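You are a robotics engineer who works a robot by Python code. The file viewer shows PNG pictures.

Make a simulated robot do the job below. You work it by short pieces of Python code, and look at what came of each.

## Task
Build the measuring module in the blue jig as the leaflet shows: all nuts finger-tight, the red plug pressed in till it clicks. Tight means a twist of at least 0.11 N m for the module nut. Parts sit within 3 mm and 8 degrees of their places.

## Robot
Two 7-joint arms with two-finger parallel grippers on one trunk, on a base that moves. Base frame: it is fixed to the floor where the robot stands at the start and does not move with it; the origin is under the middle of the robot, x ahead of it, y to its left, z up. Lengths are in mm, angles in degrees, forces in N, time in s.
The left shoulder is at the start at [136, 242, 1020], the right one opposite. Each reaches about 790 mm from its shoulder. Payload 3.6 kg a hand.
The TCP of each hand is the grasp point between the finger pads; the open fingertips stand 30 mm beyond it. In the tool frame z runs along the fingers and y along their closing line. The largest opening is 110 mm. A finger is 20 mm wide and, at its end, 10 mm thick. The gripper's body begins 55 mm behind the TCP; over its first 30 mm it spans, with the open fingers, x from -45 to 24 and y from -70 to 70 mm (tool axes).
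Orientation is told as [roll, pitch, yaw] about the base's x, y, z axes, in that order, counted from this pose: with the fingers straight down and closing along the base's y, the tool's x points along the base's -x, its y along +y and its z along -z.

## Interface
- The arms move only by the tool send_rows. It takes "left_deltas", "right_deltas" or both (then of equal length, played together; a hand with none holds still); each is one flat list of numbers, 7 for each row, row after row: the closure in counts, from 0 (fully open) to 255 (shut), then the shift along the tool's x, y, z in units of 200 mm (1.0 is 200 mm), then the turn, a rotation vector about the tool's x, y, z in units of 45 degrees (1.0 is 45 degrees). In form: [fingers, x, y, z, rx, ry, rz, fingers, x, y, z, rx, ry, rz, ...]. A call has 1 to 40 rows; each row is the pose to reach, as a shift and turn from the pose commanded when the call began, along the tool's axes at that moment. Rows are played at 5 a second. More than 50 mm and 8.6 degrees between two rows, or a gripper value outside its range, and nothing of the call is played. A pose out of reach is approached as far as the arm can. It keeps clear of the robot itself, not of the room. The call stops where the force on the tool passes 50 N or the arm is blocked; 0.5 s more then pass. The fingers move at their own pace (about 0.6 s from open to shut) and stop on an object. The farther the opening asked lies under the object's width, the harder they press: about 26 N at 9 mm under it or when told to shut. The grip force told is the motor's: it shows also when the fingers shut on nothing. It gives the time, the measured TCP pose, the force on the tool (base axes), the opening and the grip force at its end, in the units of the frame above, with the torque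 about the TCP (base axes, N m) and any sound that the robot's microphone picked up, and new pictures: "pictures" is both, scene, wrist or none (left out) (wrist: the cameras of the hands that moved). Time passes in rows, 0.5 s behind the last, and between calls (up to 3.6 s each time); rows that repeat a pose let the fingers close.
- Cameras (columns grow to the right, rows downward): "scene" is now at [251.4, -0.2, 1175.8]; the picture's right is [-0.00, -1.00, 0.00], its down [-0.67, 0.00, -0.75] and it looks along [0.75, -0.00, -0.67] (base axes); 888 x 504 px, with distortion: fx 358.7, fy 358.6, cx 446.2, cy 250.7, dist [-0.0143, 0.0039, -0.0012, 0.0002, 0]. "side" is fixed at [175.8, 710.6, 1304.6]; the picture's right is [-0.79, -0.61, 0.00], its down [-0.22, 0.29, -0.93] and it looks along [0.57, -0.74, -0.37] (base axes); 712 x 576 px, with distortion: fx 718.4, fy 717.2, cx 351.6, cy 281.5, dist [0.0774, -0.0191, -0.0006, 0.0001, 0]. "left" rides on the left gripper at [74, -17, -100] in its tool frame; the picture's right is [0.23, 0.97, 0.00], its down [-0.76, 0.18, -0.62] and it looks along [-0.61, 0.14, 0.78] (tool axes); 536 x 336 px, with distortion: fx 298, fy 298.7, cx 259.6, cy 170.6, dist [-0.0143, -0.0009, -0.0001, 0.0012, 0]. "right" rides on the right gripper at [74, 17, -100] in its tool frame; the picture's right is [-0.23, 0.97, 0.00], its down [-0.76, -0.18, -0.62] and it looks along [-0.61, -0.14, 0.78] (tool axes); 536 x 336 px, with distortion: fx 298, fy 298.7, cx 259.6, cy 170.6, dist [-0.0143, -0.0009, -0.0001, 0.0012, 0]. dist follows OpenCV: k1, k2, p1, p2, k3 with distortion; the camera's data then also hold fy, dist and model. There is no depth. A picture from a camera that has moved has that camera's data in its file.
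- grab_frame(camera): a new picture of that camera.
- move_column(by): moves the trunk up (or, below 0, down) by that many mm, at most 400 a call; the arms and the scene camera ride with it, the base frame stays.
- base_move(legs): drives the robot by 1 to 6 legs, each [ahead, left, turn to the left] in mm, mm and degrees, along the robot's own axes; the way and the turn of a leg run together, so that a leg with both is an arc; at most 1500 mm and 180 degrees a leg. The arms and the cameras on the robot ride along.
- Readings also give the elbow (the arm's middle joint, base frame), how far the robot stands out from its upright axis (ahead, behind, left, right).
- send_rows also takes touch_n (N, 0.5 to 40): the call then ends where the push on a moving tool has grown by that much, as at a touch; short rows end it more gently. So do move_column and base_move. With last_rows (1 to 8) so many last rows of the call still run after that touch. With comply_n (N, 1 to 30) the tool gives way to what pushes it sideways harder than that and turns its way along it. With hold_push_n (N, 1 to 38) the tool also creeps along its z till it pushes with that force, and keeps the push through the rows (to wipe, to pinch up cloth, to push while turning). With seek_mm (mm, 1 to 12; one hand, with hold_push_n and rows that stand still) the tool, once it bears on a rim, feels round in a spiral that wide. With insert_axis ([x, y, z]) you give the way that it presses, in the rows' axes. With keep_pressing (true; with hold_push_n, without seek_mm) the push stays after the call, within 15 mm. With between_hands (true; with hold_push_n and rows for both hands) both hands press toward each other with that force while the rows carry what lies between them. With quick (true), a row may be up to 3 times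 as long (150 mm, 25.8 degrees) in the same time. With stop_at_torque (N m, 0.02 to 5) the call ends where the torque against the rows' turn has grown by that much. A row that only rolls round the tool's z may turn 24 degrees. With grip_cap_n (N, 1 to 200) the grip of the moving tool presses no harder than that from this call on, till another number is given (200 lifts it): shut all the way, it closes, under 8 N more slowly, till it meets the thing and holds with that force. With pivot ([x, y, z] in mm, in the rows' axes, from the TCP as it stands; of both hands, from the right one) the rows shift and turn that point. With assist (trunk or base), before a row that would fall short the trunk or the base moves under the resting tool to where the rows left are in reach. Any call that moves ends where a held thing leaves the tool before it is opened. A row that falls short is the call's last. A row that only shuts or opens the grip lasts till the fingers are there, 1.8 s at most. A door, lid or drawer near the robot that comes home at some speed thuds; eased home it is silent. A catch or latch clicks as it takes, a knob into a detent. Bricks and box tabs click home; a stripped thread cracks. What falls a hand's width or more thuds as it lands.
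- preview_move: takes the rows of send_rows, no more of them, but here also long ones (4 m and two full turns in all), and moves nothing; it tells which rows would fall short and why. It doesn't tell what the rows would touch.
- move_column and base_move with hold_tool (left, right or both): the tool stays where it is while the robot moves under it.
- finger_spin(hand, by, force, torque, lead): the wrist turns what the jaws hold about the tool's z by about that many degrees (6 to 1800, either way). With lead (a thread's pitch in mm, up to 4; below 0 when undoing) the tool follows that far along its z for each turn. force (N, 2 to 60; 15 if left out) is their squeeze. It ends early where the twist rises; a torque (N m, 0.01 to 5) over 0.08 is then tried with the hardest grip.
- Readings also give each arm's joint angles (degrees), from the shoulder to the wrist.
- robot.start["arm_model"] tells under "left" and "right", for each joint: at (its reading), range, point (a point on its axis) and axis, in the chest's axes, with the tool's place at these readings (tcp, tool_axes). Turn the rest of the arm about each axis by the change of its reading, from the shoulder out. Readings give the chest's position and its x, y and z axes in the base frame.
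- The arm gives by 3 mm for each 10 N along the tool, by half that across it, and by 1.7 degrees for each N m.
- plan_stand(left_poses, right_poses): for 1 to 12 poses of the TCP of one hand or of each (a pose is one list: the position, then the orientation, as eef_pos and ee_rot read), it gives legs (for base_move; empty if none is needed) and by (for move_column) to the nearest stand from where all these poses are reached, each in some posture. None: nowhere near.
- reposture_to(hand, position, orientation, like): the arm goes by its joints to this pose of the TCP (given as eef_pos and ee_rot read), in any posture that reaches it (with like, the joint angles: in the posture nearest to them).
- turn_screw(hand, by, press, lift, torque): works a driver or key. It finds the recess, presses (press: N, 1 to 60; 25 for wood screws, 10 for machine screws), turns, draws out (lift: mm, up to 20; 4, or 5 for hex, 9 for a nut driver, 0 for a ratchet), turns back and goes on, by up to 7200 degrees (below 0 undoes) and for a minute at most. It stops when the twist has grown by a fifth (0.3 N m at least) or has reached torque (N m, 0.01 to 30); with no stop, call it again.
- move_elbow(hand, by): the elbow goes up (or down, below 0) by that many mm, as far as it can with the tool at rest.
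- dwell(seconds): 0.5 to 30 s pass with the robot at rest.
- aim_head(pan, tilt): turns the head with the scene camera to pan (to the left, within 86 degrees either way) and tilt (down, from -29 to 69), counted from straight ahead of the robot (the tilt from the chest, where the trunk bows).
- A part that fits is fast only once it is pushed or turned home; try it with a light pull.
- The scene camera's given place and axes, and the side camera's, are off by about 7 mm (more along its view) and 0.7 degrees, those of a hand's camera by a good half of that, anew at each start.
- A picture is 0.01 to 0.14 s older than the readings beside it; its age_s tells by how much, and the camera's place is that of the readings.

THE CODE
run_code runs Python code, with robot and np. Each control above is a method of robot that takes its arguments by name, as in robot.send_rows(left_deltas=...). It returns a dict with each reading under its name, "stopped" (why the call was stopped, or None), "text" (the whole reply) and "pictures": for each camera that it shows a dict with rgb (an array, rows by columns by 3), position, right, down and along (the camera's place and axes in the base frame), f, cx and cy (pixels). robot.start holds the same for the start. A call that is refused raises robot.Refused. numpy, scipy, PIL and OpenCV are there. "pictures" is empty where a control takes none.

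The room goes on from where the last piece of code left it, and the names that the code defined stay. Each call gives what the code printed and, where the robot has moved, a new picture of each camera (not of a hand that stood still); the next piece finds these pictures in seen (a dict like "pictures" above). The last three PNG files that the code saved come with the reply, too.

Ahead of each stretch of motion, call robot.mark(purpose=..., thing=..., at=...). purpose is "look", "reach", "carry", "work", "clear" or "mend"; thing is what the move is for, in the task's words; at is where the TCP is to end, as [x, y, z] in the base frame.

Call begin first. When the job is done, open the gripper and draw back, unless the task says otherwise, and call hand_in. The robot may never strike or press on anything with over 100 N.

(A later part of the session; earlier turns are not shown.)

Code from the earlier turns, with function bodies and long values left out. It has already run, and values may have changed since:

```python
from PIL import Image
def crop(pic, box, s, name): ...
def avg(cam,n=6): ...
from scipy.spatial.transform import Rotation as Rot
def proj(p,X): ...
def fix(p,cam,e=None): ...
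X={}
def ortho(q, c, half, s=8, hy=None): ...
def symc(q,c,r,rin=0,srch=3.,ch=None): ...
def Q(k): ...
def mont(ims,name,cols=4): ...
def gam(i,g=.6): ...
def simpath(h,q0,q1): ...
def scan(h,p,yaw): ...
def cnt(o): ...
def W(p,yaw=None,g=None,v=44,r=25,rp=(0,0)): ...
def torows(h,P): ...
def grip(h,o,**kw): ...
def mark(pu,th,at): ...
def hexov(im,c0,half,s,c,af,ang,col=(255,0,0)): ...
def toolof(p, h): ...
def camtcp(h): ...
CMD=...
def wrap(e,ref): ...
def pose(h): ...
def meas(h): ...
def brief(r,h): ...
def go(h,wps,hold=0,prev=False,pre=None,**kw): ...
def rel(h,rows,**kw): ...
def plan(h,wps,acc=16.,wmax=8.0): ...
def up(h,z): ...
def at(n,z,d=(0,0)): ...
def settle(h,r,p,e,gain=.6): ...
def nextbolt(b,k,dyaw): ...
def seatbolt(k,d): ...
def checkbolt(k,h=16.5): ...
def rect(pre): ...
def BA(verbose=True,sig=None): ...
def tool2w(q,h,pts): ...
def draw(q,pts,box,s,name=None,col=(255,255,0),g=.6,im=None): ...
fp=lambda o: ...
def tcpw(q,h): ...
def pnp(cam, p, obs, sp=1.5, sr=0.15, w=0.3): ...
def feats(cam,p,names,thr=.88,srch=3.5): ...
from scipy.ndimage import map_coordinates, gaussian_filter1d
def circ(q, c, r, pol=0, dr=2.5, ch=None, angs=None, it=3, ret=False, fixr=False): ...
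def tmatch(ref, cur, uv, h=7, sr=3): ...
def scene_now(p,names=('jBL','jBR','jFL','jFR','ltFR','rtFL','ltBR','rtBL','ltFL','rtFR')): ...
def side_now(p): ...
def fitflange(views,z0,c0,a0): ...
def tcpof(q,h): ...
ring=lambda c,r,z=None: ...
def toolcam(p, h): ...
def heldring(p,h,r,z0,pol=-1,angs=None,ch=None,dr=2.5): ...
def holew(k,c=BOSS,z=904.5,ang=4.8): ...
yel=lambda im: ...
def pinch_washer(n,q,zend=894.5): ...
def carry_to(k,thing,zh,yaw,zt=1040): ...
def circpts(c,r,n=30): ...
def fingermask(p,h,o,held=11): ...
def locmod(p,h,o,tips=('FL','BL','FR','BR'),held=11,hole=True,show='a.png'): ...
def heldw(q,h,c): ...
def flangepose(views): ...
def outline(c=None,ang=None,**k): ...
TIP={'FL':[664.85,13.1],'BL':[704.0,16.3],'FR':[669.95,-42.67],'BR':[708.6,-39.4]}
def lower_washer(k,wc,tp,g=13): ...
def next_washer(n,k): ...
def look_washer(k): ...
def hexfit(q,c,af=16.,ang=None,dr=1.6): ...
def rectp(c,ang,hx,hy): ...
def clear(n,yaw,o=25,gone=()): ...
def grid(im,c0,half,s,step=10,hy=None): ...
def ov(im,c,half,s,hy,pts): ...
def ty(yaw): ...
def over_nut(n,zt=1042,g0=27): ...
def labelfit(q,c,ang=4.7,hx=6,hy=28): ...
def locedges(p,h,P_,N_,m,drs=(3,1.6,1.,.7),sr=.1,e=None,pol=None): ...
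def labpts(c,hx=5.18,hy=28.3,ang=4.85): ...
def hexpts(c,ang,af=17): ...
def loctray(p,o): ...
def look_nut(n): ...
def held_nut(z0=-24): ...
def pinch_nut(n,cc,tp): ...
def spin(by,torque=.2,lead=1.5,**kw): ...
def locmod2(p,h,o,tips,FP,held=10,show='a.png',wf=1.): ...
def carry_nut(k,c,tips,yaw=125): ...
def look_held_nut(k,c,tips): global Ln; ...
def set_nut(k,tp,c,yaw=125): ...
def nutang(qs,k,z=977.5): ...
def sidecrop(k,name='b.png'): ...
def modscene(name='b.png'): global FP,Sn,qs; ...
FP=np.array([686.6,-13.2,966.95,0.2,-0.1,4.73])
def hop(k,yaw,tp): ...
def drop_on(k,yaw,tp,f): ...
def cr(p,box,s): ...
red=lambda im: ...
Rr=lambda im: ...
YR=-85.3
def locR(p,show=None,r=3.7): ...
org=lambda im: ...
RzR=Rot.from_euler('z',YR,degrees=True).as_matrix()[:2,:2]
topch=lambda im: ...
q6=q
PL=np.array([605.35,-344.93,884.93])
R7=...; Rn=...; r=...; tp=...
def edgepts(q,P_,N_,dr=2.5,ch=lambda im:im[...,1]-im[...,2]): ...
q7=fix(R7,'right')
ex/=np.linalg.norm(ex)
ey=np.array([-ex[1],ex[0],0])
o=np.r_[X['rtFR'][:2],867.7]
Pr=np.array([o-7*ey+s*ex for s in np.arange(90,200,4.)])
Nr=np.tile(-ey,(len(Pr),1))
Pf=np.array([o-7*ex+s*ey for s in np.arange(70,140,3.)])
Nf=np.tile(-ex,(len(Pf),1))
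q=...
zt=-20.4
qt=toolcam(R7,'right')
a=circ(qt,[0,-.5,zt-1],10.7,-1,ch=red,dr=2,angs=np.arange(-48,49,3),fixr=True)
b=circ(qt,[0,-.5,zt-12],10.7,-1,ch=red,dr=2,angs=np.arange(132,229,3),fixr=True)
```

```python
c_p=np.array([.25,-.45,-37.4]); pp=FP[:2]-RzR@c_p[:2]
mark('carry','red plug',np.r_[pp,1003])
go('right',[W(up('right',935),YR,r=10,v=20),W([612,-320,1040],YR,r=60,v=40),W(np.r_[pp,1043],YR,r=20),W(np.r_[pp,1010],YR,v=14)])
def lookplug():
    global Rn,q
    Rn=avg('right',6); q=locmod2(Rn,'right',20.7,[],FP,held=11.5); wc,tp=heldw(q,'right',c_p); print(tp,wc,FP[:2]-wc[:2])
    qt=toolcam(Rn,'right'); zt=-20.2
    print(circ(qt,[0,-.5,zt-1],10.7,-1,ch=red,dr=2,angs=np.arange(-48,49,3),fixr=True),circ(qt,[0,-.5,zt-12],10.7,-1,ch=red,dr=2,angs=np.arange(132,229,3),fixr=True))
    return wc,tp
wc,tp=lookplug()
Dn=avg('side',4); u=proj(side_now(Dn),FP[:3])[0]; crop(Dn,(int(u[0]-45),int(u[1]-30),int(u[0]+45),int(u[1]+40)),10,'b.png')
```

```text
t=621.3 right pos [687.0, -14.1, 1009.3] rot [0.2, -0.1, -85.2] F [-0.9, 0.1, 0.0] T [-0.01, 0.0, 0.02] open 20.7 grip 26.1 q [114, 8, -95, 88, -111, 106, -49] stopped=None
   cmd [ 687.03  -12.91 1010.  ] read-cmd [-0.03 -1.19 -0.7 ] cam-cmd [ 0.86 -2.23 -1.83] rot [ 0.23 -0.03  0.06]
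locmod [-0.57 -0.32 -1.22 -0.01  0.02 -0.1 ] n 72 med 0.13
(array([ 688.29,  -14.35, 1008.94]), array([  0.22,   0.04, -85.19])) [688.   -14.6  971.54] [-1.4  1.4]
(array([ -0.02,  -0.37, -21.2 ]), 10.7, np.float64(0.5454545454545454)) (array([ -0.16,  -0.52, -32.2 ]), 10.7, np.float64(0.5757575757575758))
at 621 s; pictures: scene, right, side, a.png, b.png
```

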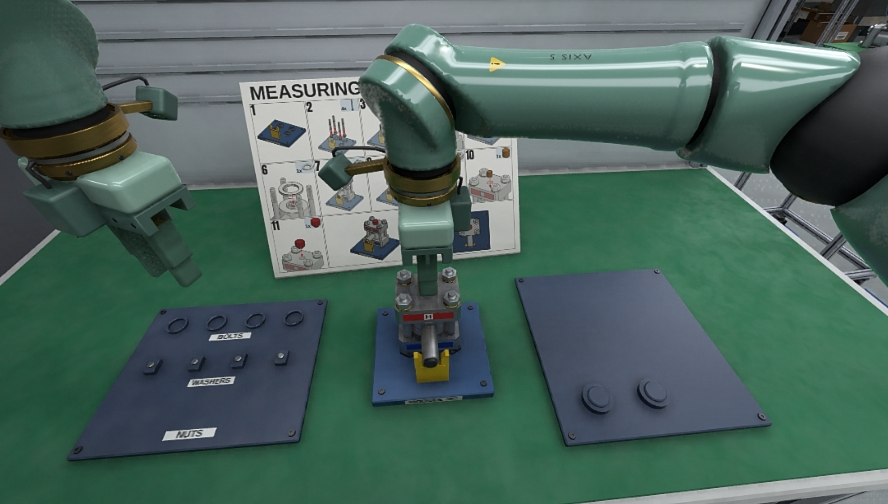

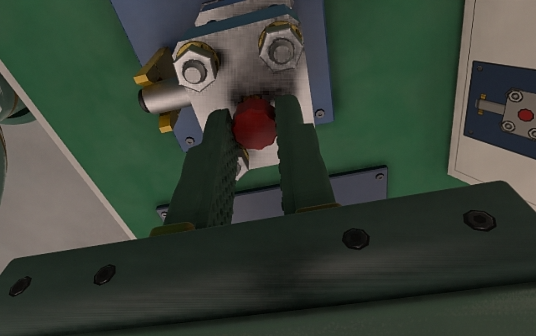

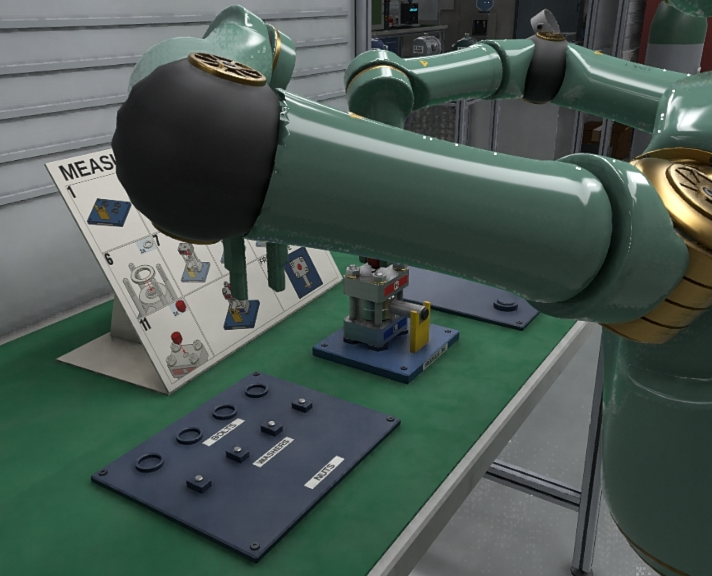

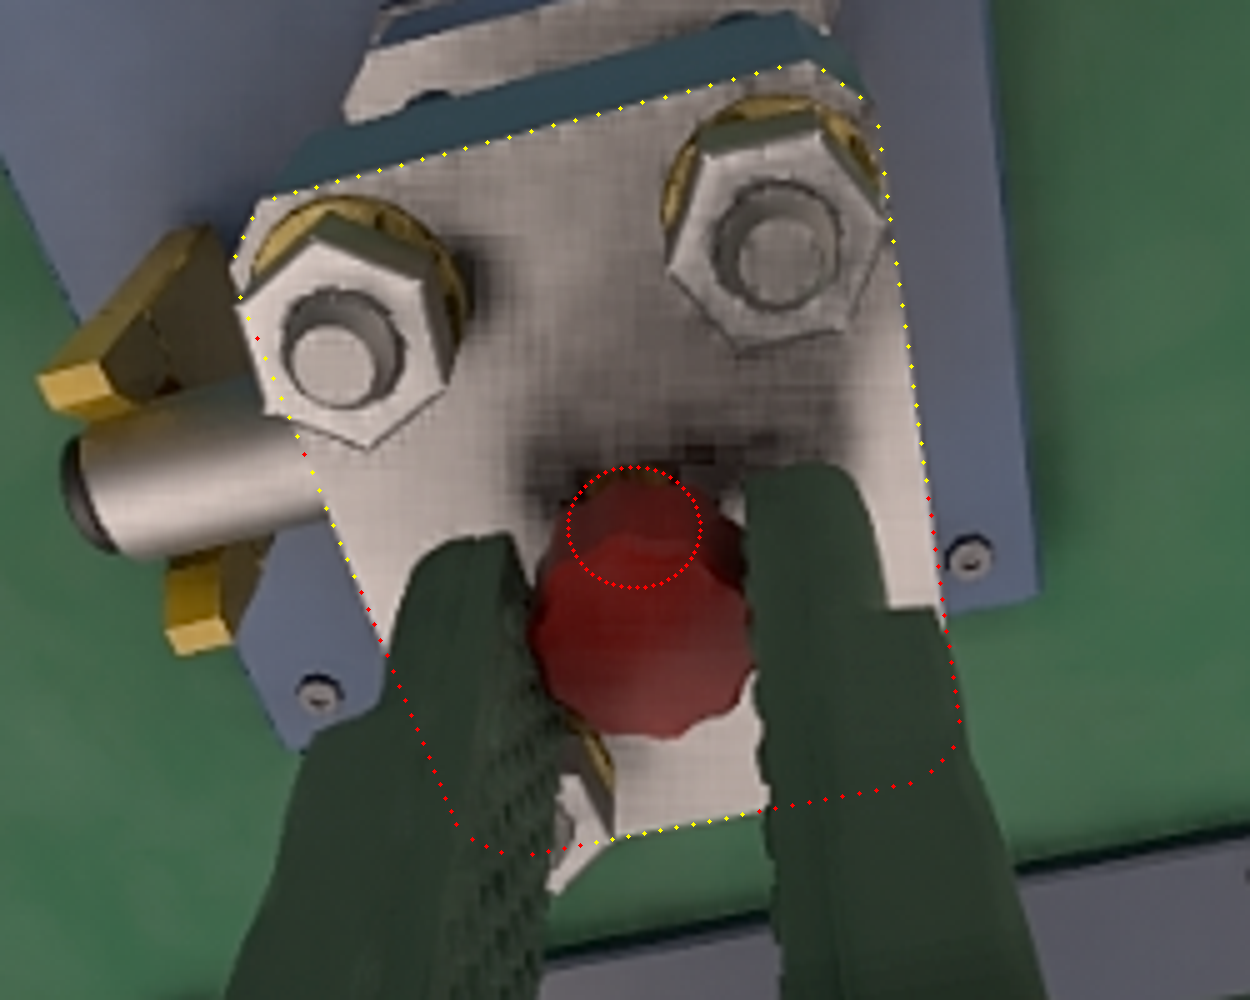

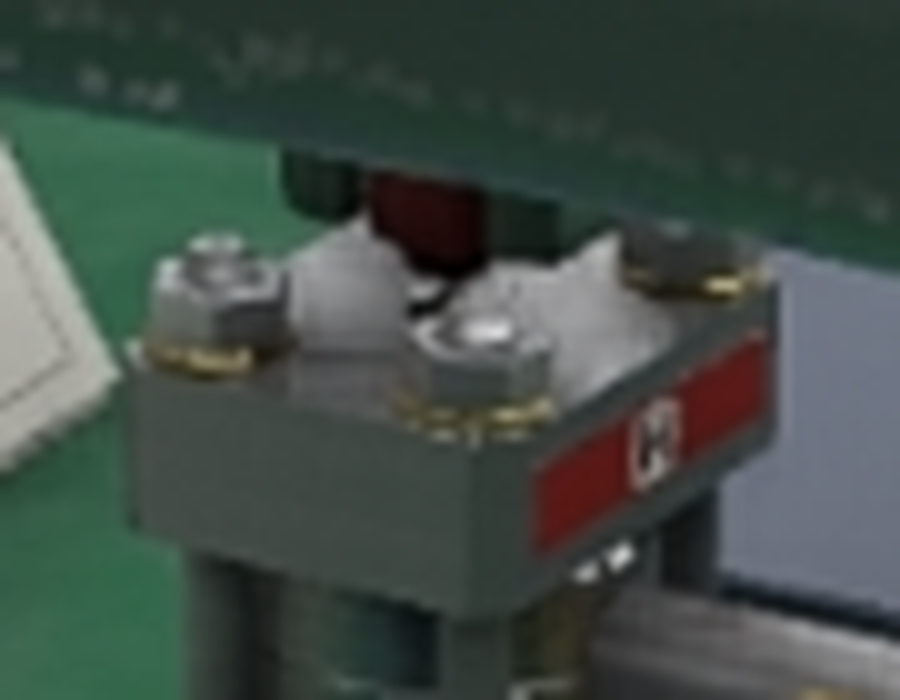

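```python
c_p=np.array([.05,-.45,-37.4]); pp=FP[:2]-RzR@c_p[:2]
CMD['right']=[tp[0].copy(),wrap(tp[1],[0,0,YR])]
r=go('right',[W(np.r_[pp,1007],YR,v=2,r=.5),W(np.r_[pp,1001.5],YR,v=1.2)],touch_n=4)
print([l for l in r['text'].split('\n') if 'sound' in l.lower() or 'click' in l.lower()])
wc,tp=lookplug()
Dn=avg('side',4); u=proj(side_now(Dn),FP[:3])[0]; crop(Dn,(int(u[0]-45),int(u[1]-30),int(u[0]+45),int(u[1]+40)),10,'b.png')
```

```text
t=623.0 right pos [685.7, -12.4, 1001.8] rot [0.2, -0.1, -85.3] F [0.2, -0.6, 0.7] T [-0.01, -0.02, -0.03] open 20.7 grip 25.7 q [113, 8, -95, 88, -111, 105, -48] stopped=None
   cmd [ 687.04  -13.11 1001.5 ] read-cmd [-1.34  0.71  0.3 ] cam-cmd [-1.44  0.35 -0.29] rot [ 0.24 -0.12 -0.01]
[]
locmod [ 0.36  0.35 -0.96  0.01  0.01 -0.02] n 70 med 0.15
(array([ 686.81,  -12.74, 1002.17]), array([  0.27,  -0.13, -85.29])) [686.54 -12.9  964.77] [ 0.06 -0.3 ]
(array([  0.03,  -0.48, -21.2 ]), 10.7, np.float64(0.5757575757575758)) (array([  0.07,  -0.49, -32.2 ]), 10.7, np.float64(0.696969696969697))
at 623 s; pictures: scene, right, side, a.png, b.png
```

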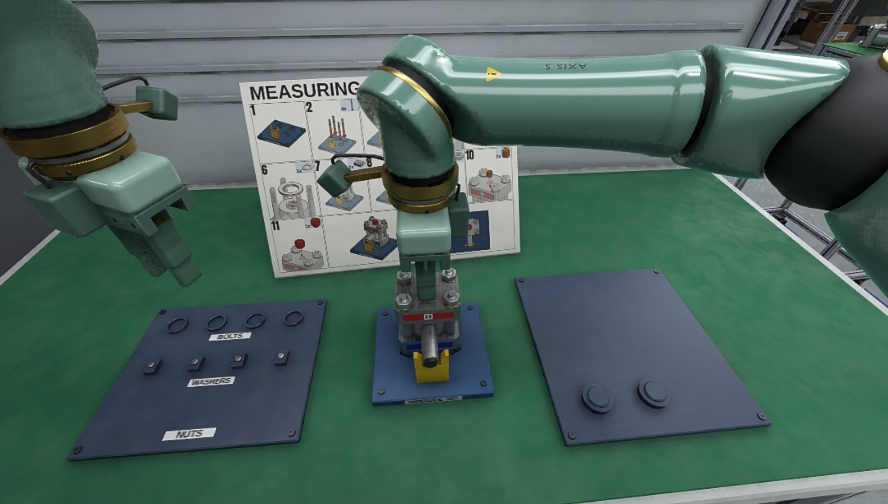

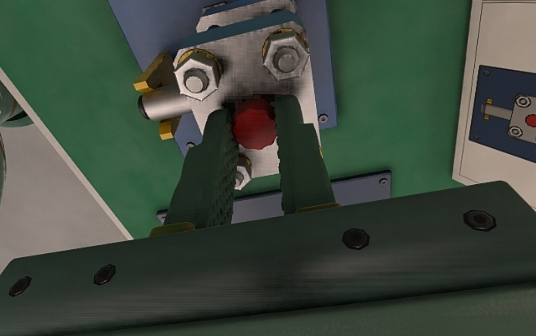

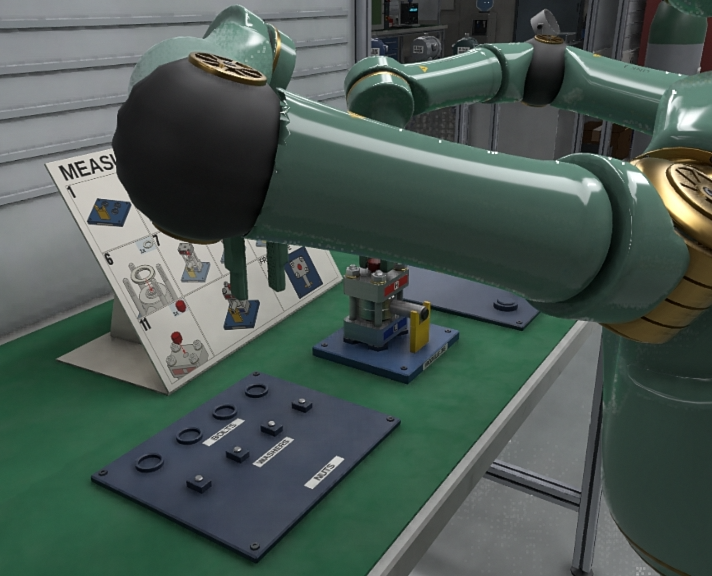

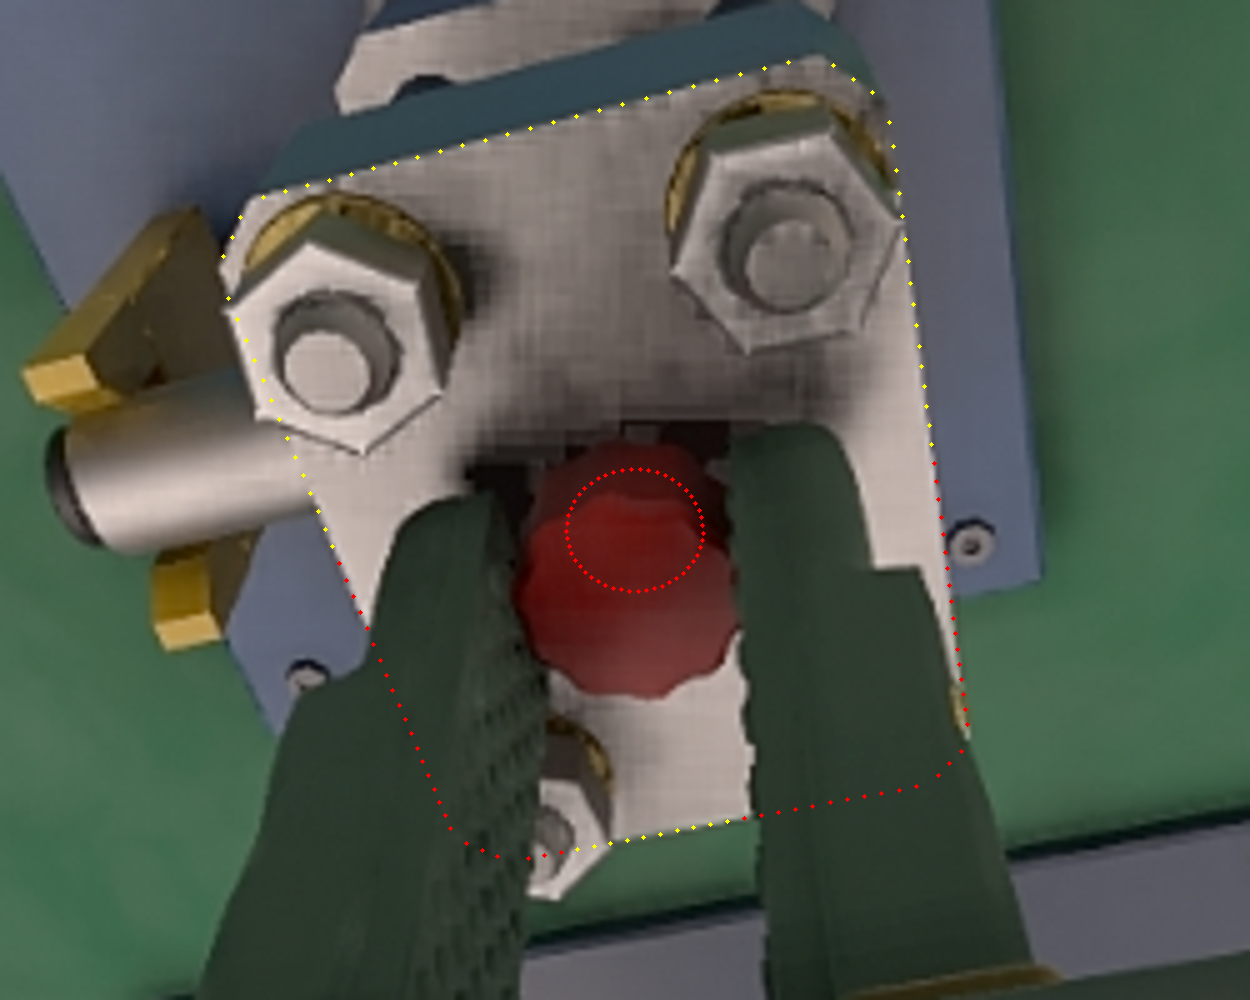

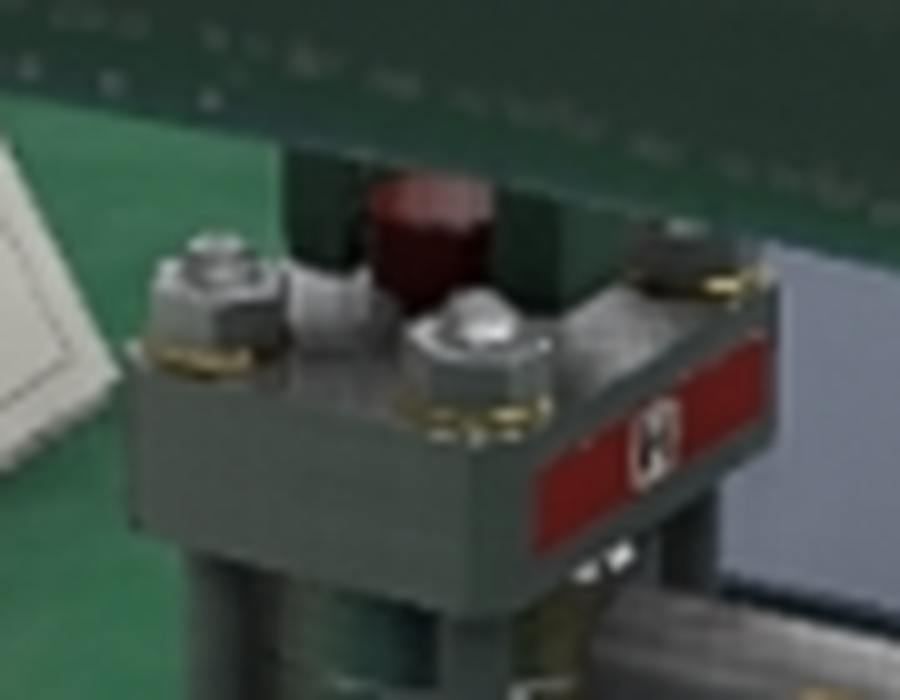

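```python
mark('work','red plug',np.r_[pp,999.2])
r=rel('right',[(0,[0,0,-1.0*i]) for i in range(1,14)],touch_n=25)
print('\n'.join(l for l in r['text'].split('\n') if not l.startswith(('left','chest','head','trunk','robot','stands'))))
wc,tp=lookplug()
Dn=avg('side',4); u=proj(side_now(Dn),FP[:3])[0]; crop(Dn,(int(u[0]-45),int(u[1]-30),int(u[0]+45),int(u[1]+40)),10,'b.png')
```

```text
t=625.8 right pos [684.3, -13.6, 996.5] rot [0.0, -0.1, -85.5] F [1.5, -6.1, 21.0] T [-0.18, -0.01, 0.03] open 20.7 grip 26.1 q [112, 8, -96, 88, -111, 105, -48] stopped=None heard: snap
   cmd [686.21 -12.79 988.5 ] read-cmd [-1.91 -0.81  8.  ] cam-cmd [-0.11 -1.21  8.1 ] rot [-0.04 -0.05 -0.15]
t: 625.8
right_eef_pos: [684.3, -13.6, 996.5]
right_ee_rot: [0.0, -0.1, -85.5]
right_wrist_force: [1.5, -6.1, 21.0]
right_torque: [-0.18, -0.01, 0.03]
right_opening: 20.7
right_grasp_force: 26.1
right_joint angles: [112.4, 7.6, -95.7, 87.7, -111.4, 104.6, -48.4]
right_elbow: [600.6, -288.5, 1201.8]
right joints allow a turn about the tool's z of: [240.0, -120.0]
heard: snap
locmod [-0.1   0.85 -0.83  0.2   0.01 -0.06] n 66 med 0.11
(array([686.82, -14.07, 997.54]), array([  0.12,   0.09, -85.34])) [686.45 -14.09 960.14] [0.15 0.89]
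(array([  0.02,  -0.44, -21.2 ]), 10.7, np.float64(0.6363636363636364)) (array([  0.02,  -0.5 , -32.2 ]), 10.7, np.float64(0.48484848484848486))
at 626 s; pictures: scene, right, side, a.png, b.png
```

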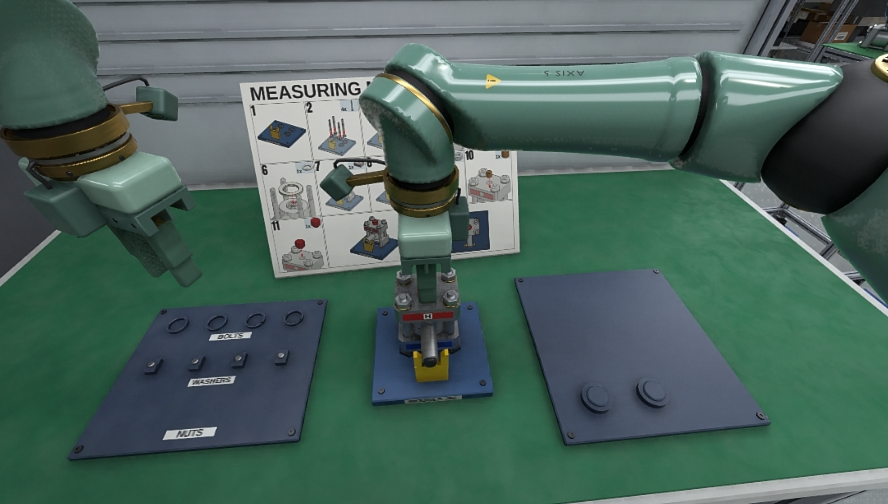

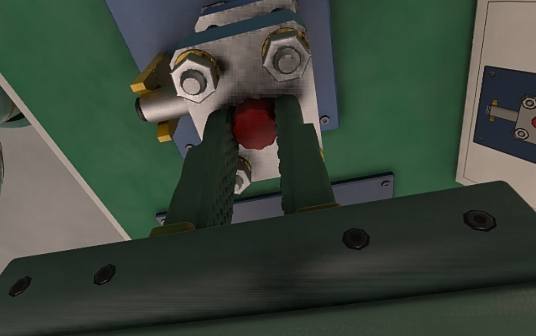

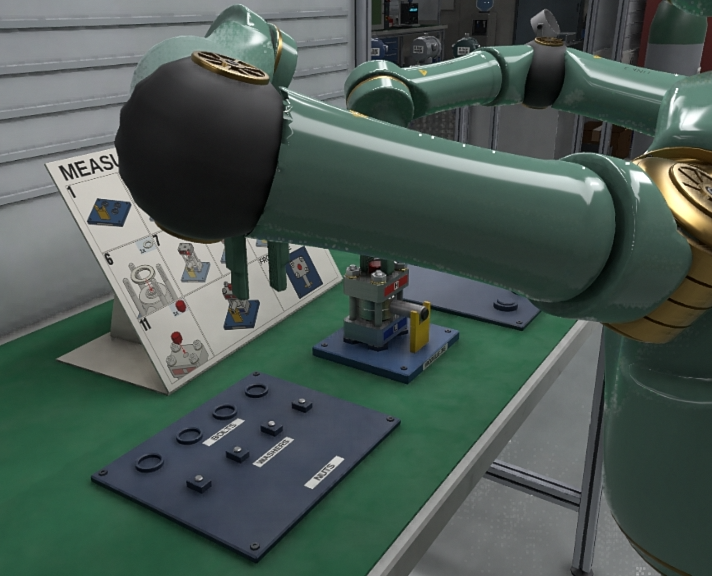

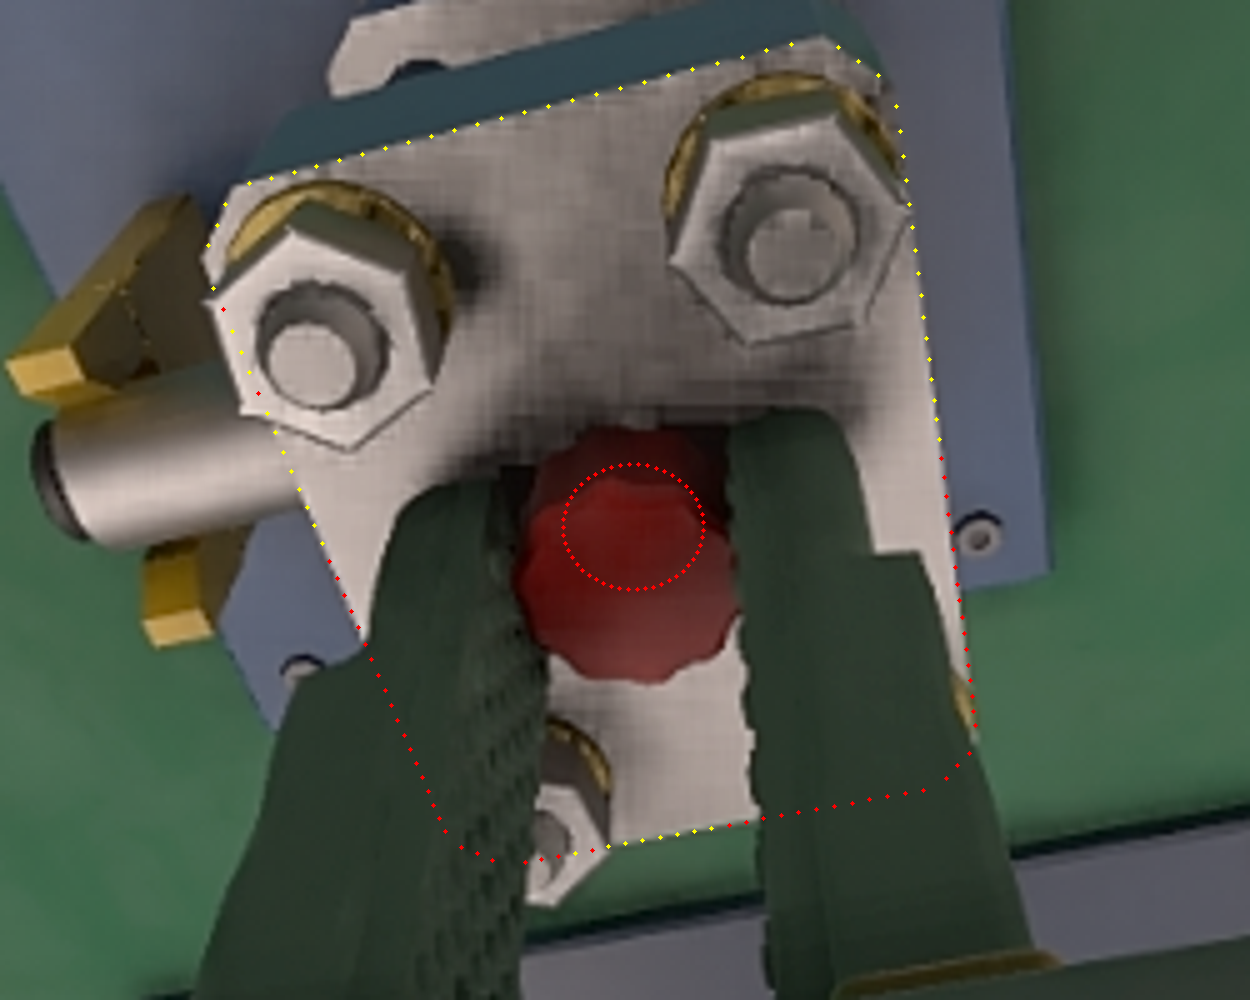

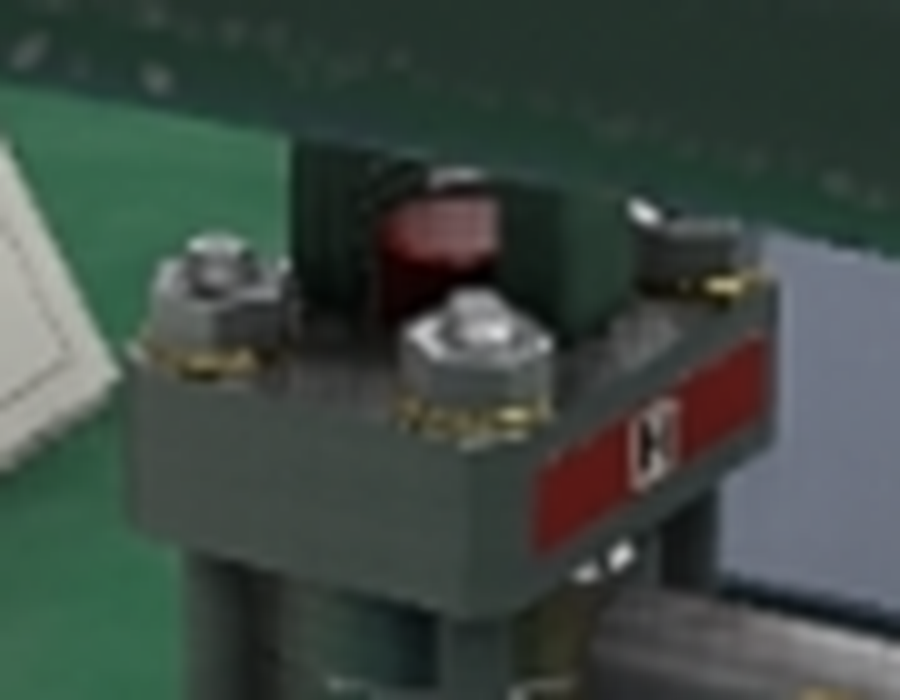

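```python
mark('work','red plug',np.r_[pp,998])
r=rel('right',[(0,[0,0,z]) for z in(2.5,5,7,8.3,9.2,9.8,9.8,9.8,9.8)])
print('\n'.join(l for l in r['text'].split('\n') if not l.startswith(('left','chest','head','trunk','robot','stands'))))
wc,tp=lookplug()
```

```text
t=627.7 right pos [684.6, -13.3, 996.6] rot [-0.3, -0.3, -85.5] F [-1.6, -4.5, -2.7] T [-0.09, -0.02, 0.01] open 20.7 grip 25.9 q [113, 7, -96, 87, -111, 105, -49] stopped=None
   cmd [686.21 -12.79 998.3 ] read-cmd [-1.61 -0.51 -1.7 ] cam-cmd [-0.9  -1.75 -2.46] rot [-0.39 -0.24 -0.16]
t: 627.7
right_eef_pos: [684.6, -13.3, 996.6]
right_ee_rot: [-0.3, -0.3, -85.5]
right_wrist_force: [-1.6, -4.5, -2.7]
right_mean force: [-1.3, -5.53, -2.83]
right_torque: [-0.09, -0.02, 0.01]
right_opening: 20.7
right_grasp_force: 25.9
right_joint angles: [112.7, 7.4, -95.8, 87.4, -111.0, 104.9, -48.7]
right_elbow: [601.2, -287.1, 1199.9]
right joints allow a turn about the tool's z of: [240.0, -120.0]
locmod [ 0.82  0.38 -1.94  0.07 -0.   -0.02] n 66 med 0.16
(array([687.06, -13.92, 997.51]), array([ -0.28,  -0.21, -85.41])) [686.44 -14.16 960.11] [0.16 0.96]
(array([  0.06,  -0.61, -21.2 ]), 10.7, np.float64(0.6363636363636364)) (array([  0.05,  -0.53, -32.2 ]), 10.7, np.float64(0.6666666666666666))
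at 628 s; pictures: scene, side, a.png
```

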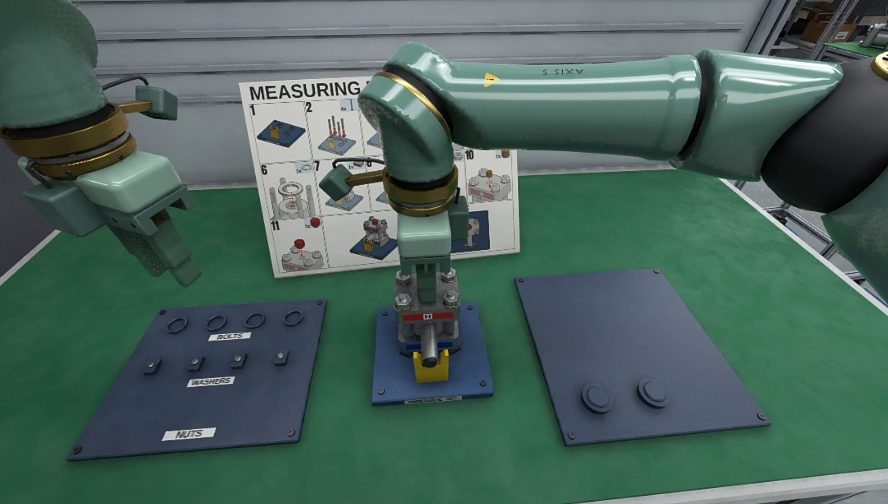

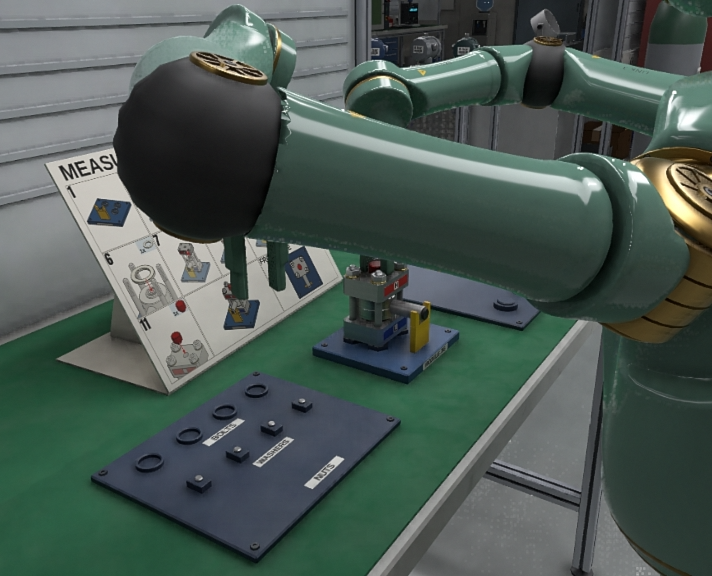

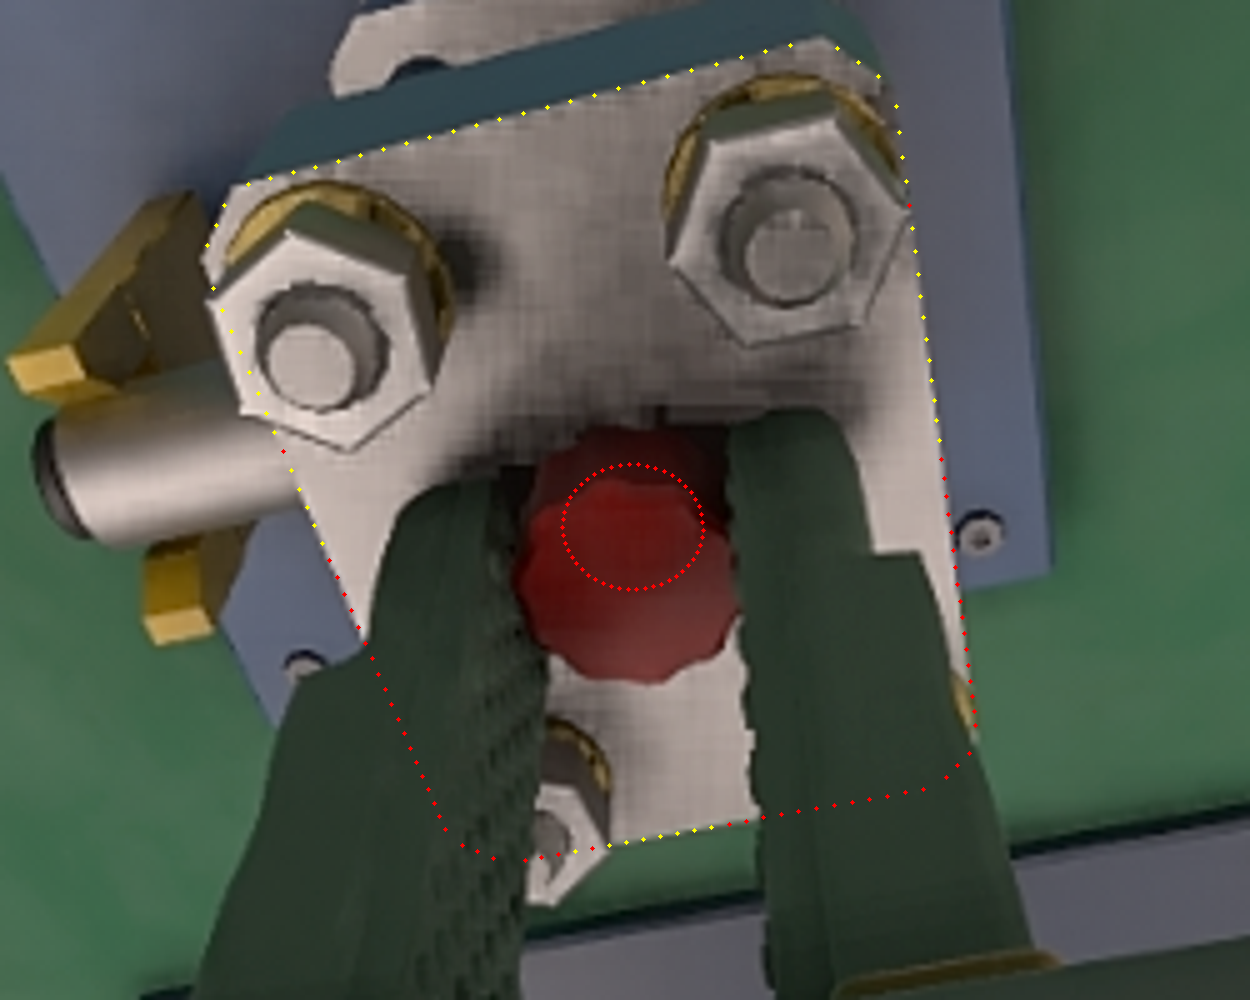

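```python
r=rel('right',[(0,[-.1,-.5,.2]),(0,[-.2,-.85,.5]),(0,[-.2,-.85,.5]),(0,[-.2,-.85,.5]),(0,[-.2,-.85,.5])])
print('\n'.join(l for l in r['text'].split('\n') if not l.startswith(('left','chest','head','trunk','robot','stands'))))
wc,tp=lookplug()
```

```text
t=628.8 right pos [684.6, -13.5, 996.6] rot [-0.4, -0.2, -85.3] F [-1.8, -3.3, -5.0] T [-0.08, -0.03, 0.04] open 20.7 grip 25.9 q [113, 8, -96, 88, -111, 105, -49] stopped=None
   cmd [686.01 -13.64 998.8 ] read-cmd [-1.41  0.14 -2.2 ] cam-cmd [-0.75 -0.97 -2.96] rot [-0.44 -0.15 -0.03]
t: 628.8
right_eef_pos: [684.6, -13.5, 996.6]
right_ee_rot: [-0.4, -0.2, -85.3]
right_wrist_force: [-1.8, -3.3, -5.0]
right_mean force: [-1.53, -2.81, -5.04]
right_torque: [-0.08, -0.03, 0.04]
right_opening: 20.7
right_grasp_force: 25.9
right_joint angles: [112.6, 7.6, -95.8, 87.6, -111.0, 104.8, -48.7]
right_elbow: [601.2, -287.1, 1199.9]
right joints allow a turn about the tool's z of: [240.0, -120.0]
locmod [ 0.87  0.29 -1.95  0.04 -0.   -0.01] n 66 med 0.12
(array([687.07, -13.95, 997.48]), array([ -0.28,  -0.15, -85.37])) [686.45 -14.16 960.08] [0.15 0.96]
(array([  0.11,  -0.55, -21.2 ]), 10.7, np.float64(0.6060606060606061)) (array([ -0.09,  -0.63, -32.2 ]), 10.7, np.float64(0.6666666666666666))
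at 629 s; pictures: scene, side, a.png
```

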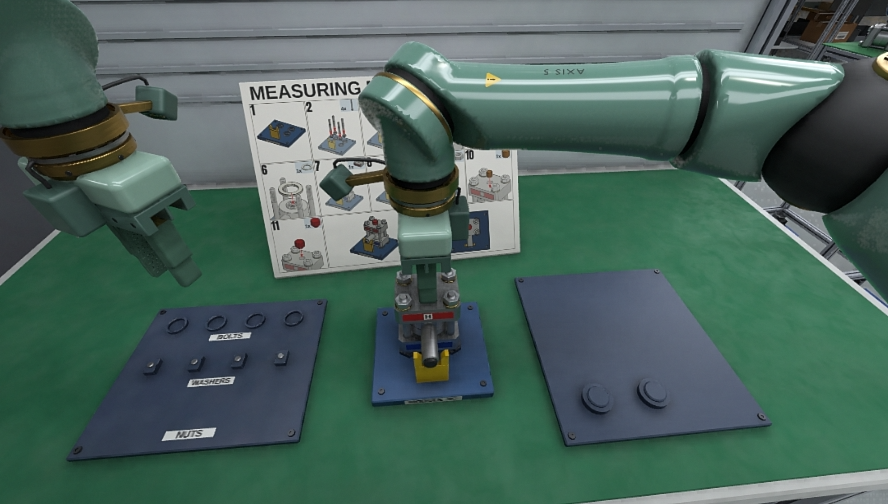

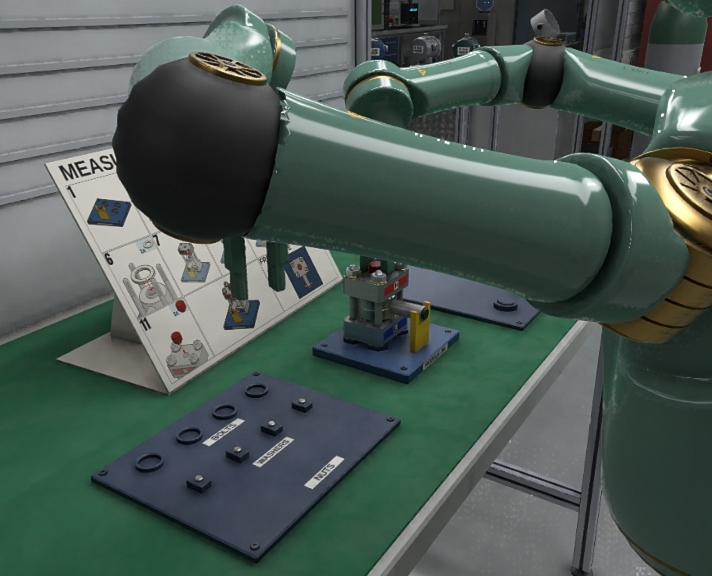

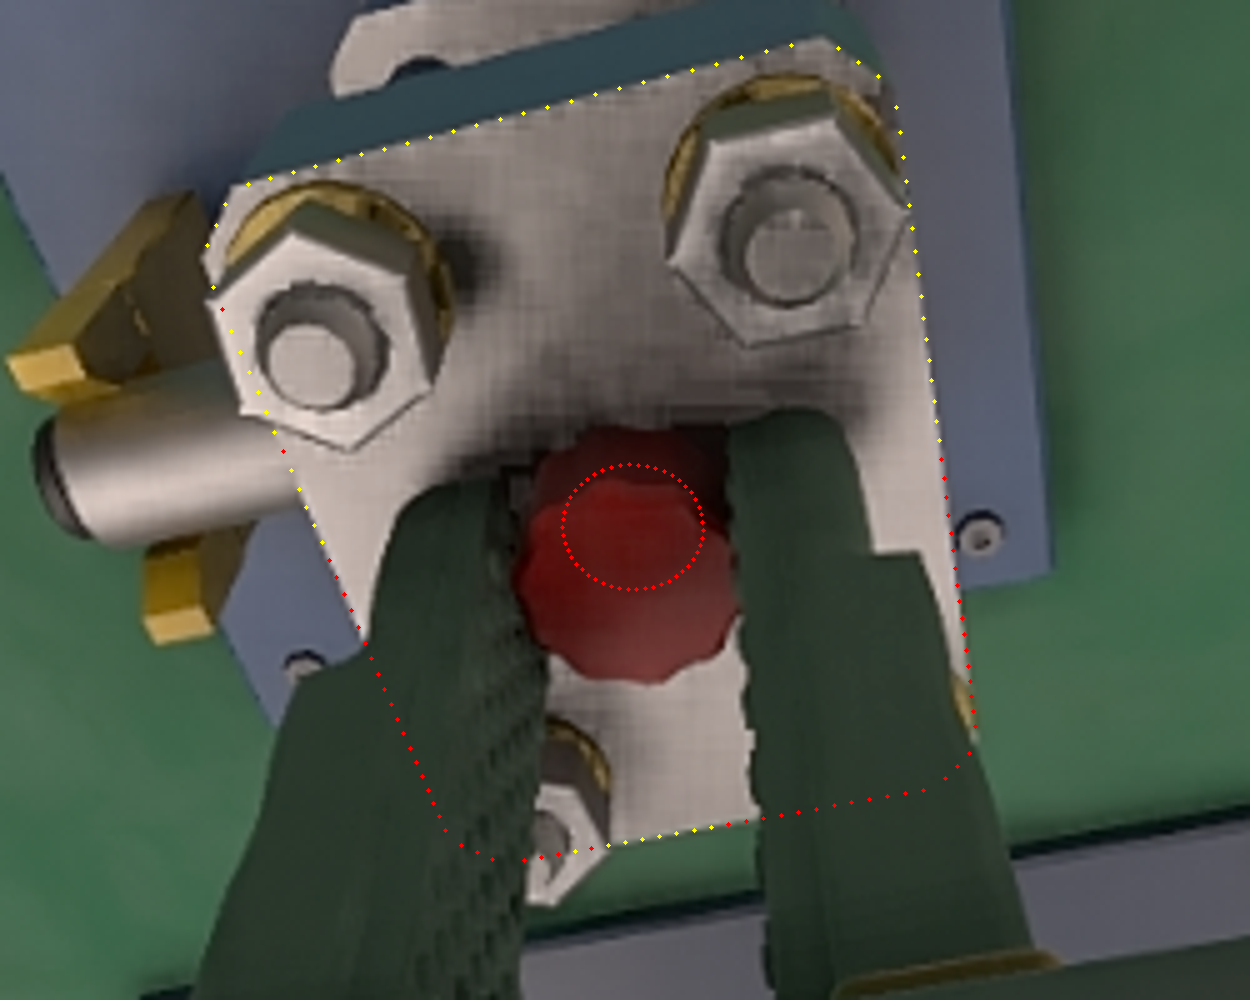

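```python
mark('clear','red plug',[686,-13.6,1040])
r=go('right',[W(up('right',1001),YR,32,v=2,r=0),W(up('right',1040),YR,36,v=16)],pre=31)
print([l for l in r['text'].split('\n') if 'heard' in l])
Rn=avg('right',6); R9=Rn; q=locmod2(Rn,'right',36,[],FP,held=0,show=None); q9=q; print(tcpw(q,'right'))
for k in TIP: print(k,nutang(q,k,976.6))
c1=symc(q,np.r_[FP[:2],978],11.3,srch=2.5,ch=topch); print(c1)
u=proj(q,FP[:3])[0]; Image.fromarray(gam(cr(Rn,(int(u[0]-100),max(0,int(u[1]-80)),int(u[0]+100),int(u[1]+80)),6),.7)).save('a.png')
Dn=avg('side',6); u=proj(side_now(Dn),FP[:3])[0]; crop(Dn,(int(u[0]-70),int(u[1]-30),int(u[0]+90),int(u[1]+110)),7,'b.png')
```

```text
t=631.4 right pos [685.2, -11.6, 1042.5] rot [-0.3, -0.1, -85.3] F [0.4, 0.1, 0.1] T [0.0, -0.05, -0.03] open 35.7 grip 0.1 q [118, 7, -94, 86, -108, 109, -52] stopped=None
   cmd [ 686.01  -13.64 1040.  ] read-cmd [-0.81  2.04  2.5 ] cam-cmd [0.33 1.6  2.76] rot [-0.21 -0.02 -0.07]
[]
locmod [-0.33  0.21  0.65  0.    0.01 -0.05] n 112 med 0.14
(array([ 686.74,  -12.84, 1042.38]), array([ -0.13,   0.06, -85.39]))
FL (array([664.74,  12.75, 976.6 ]), np.float64(28.9), np.float64(16.03), np.float64(1.0))
BL (array([703.74,  15.88, 976.6 ]), np.float64(3.6), np.float64(15.9), np.float64(1.0))
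FR (array([669.76, -42.85, 976.6 ]), np.float64(-18.2), np.float64(16.28), np.float64(0.98))
BR (array([708.22, -39.79, 976.6 ]), np.float64(-1.7), np.float64(16.14), np.float64(0.52))
(array([686.71, -11.17, 978.  ]), np.float64(0.9188756346702576))
at 631 s; pictures: scene, right, side, a.png, b.png
```

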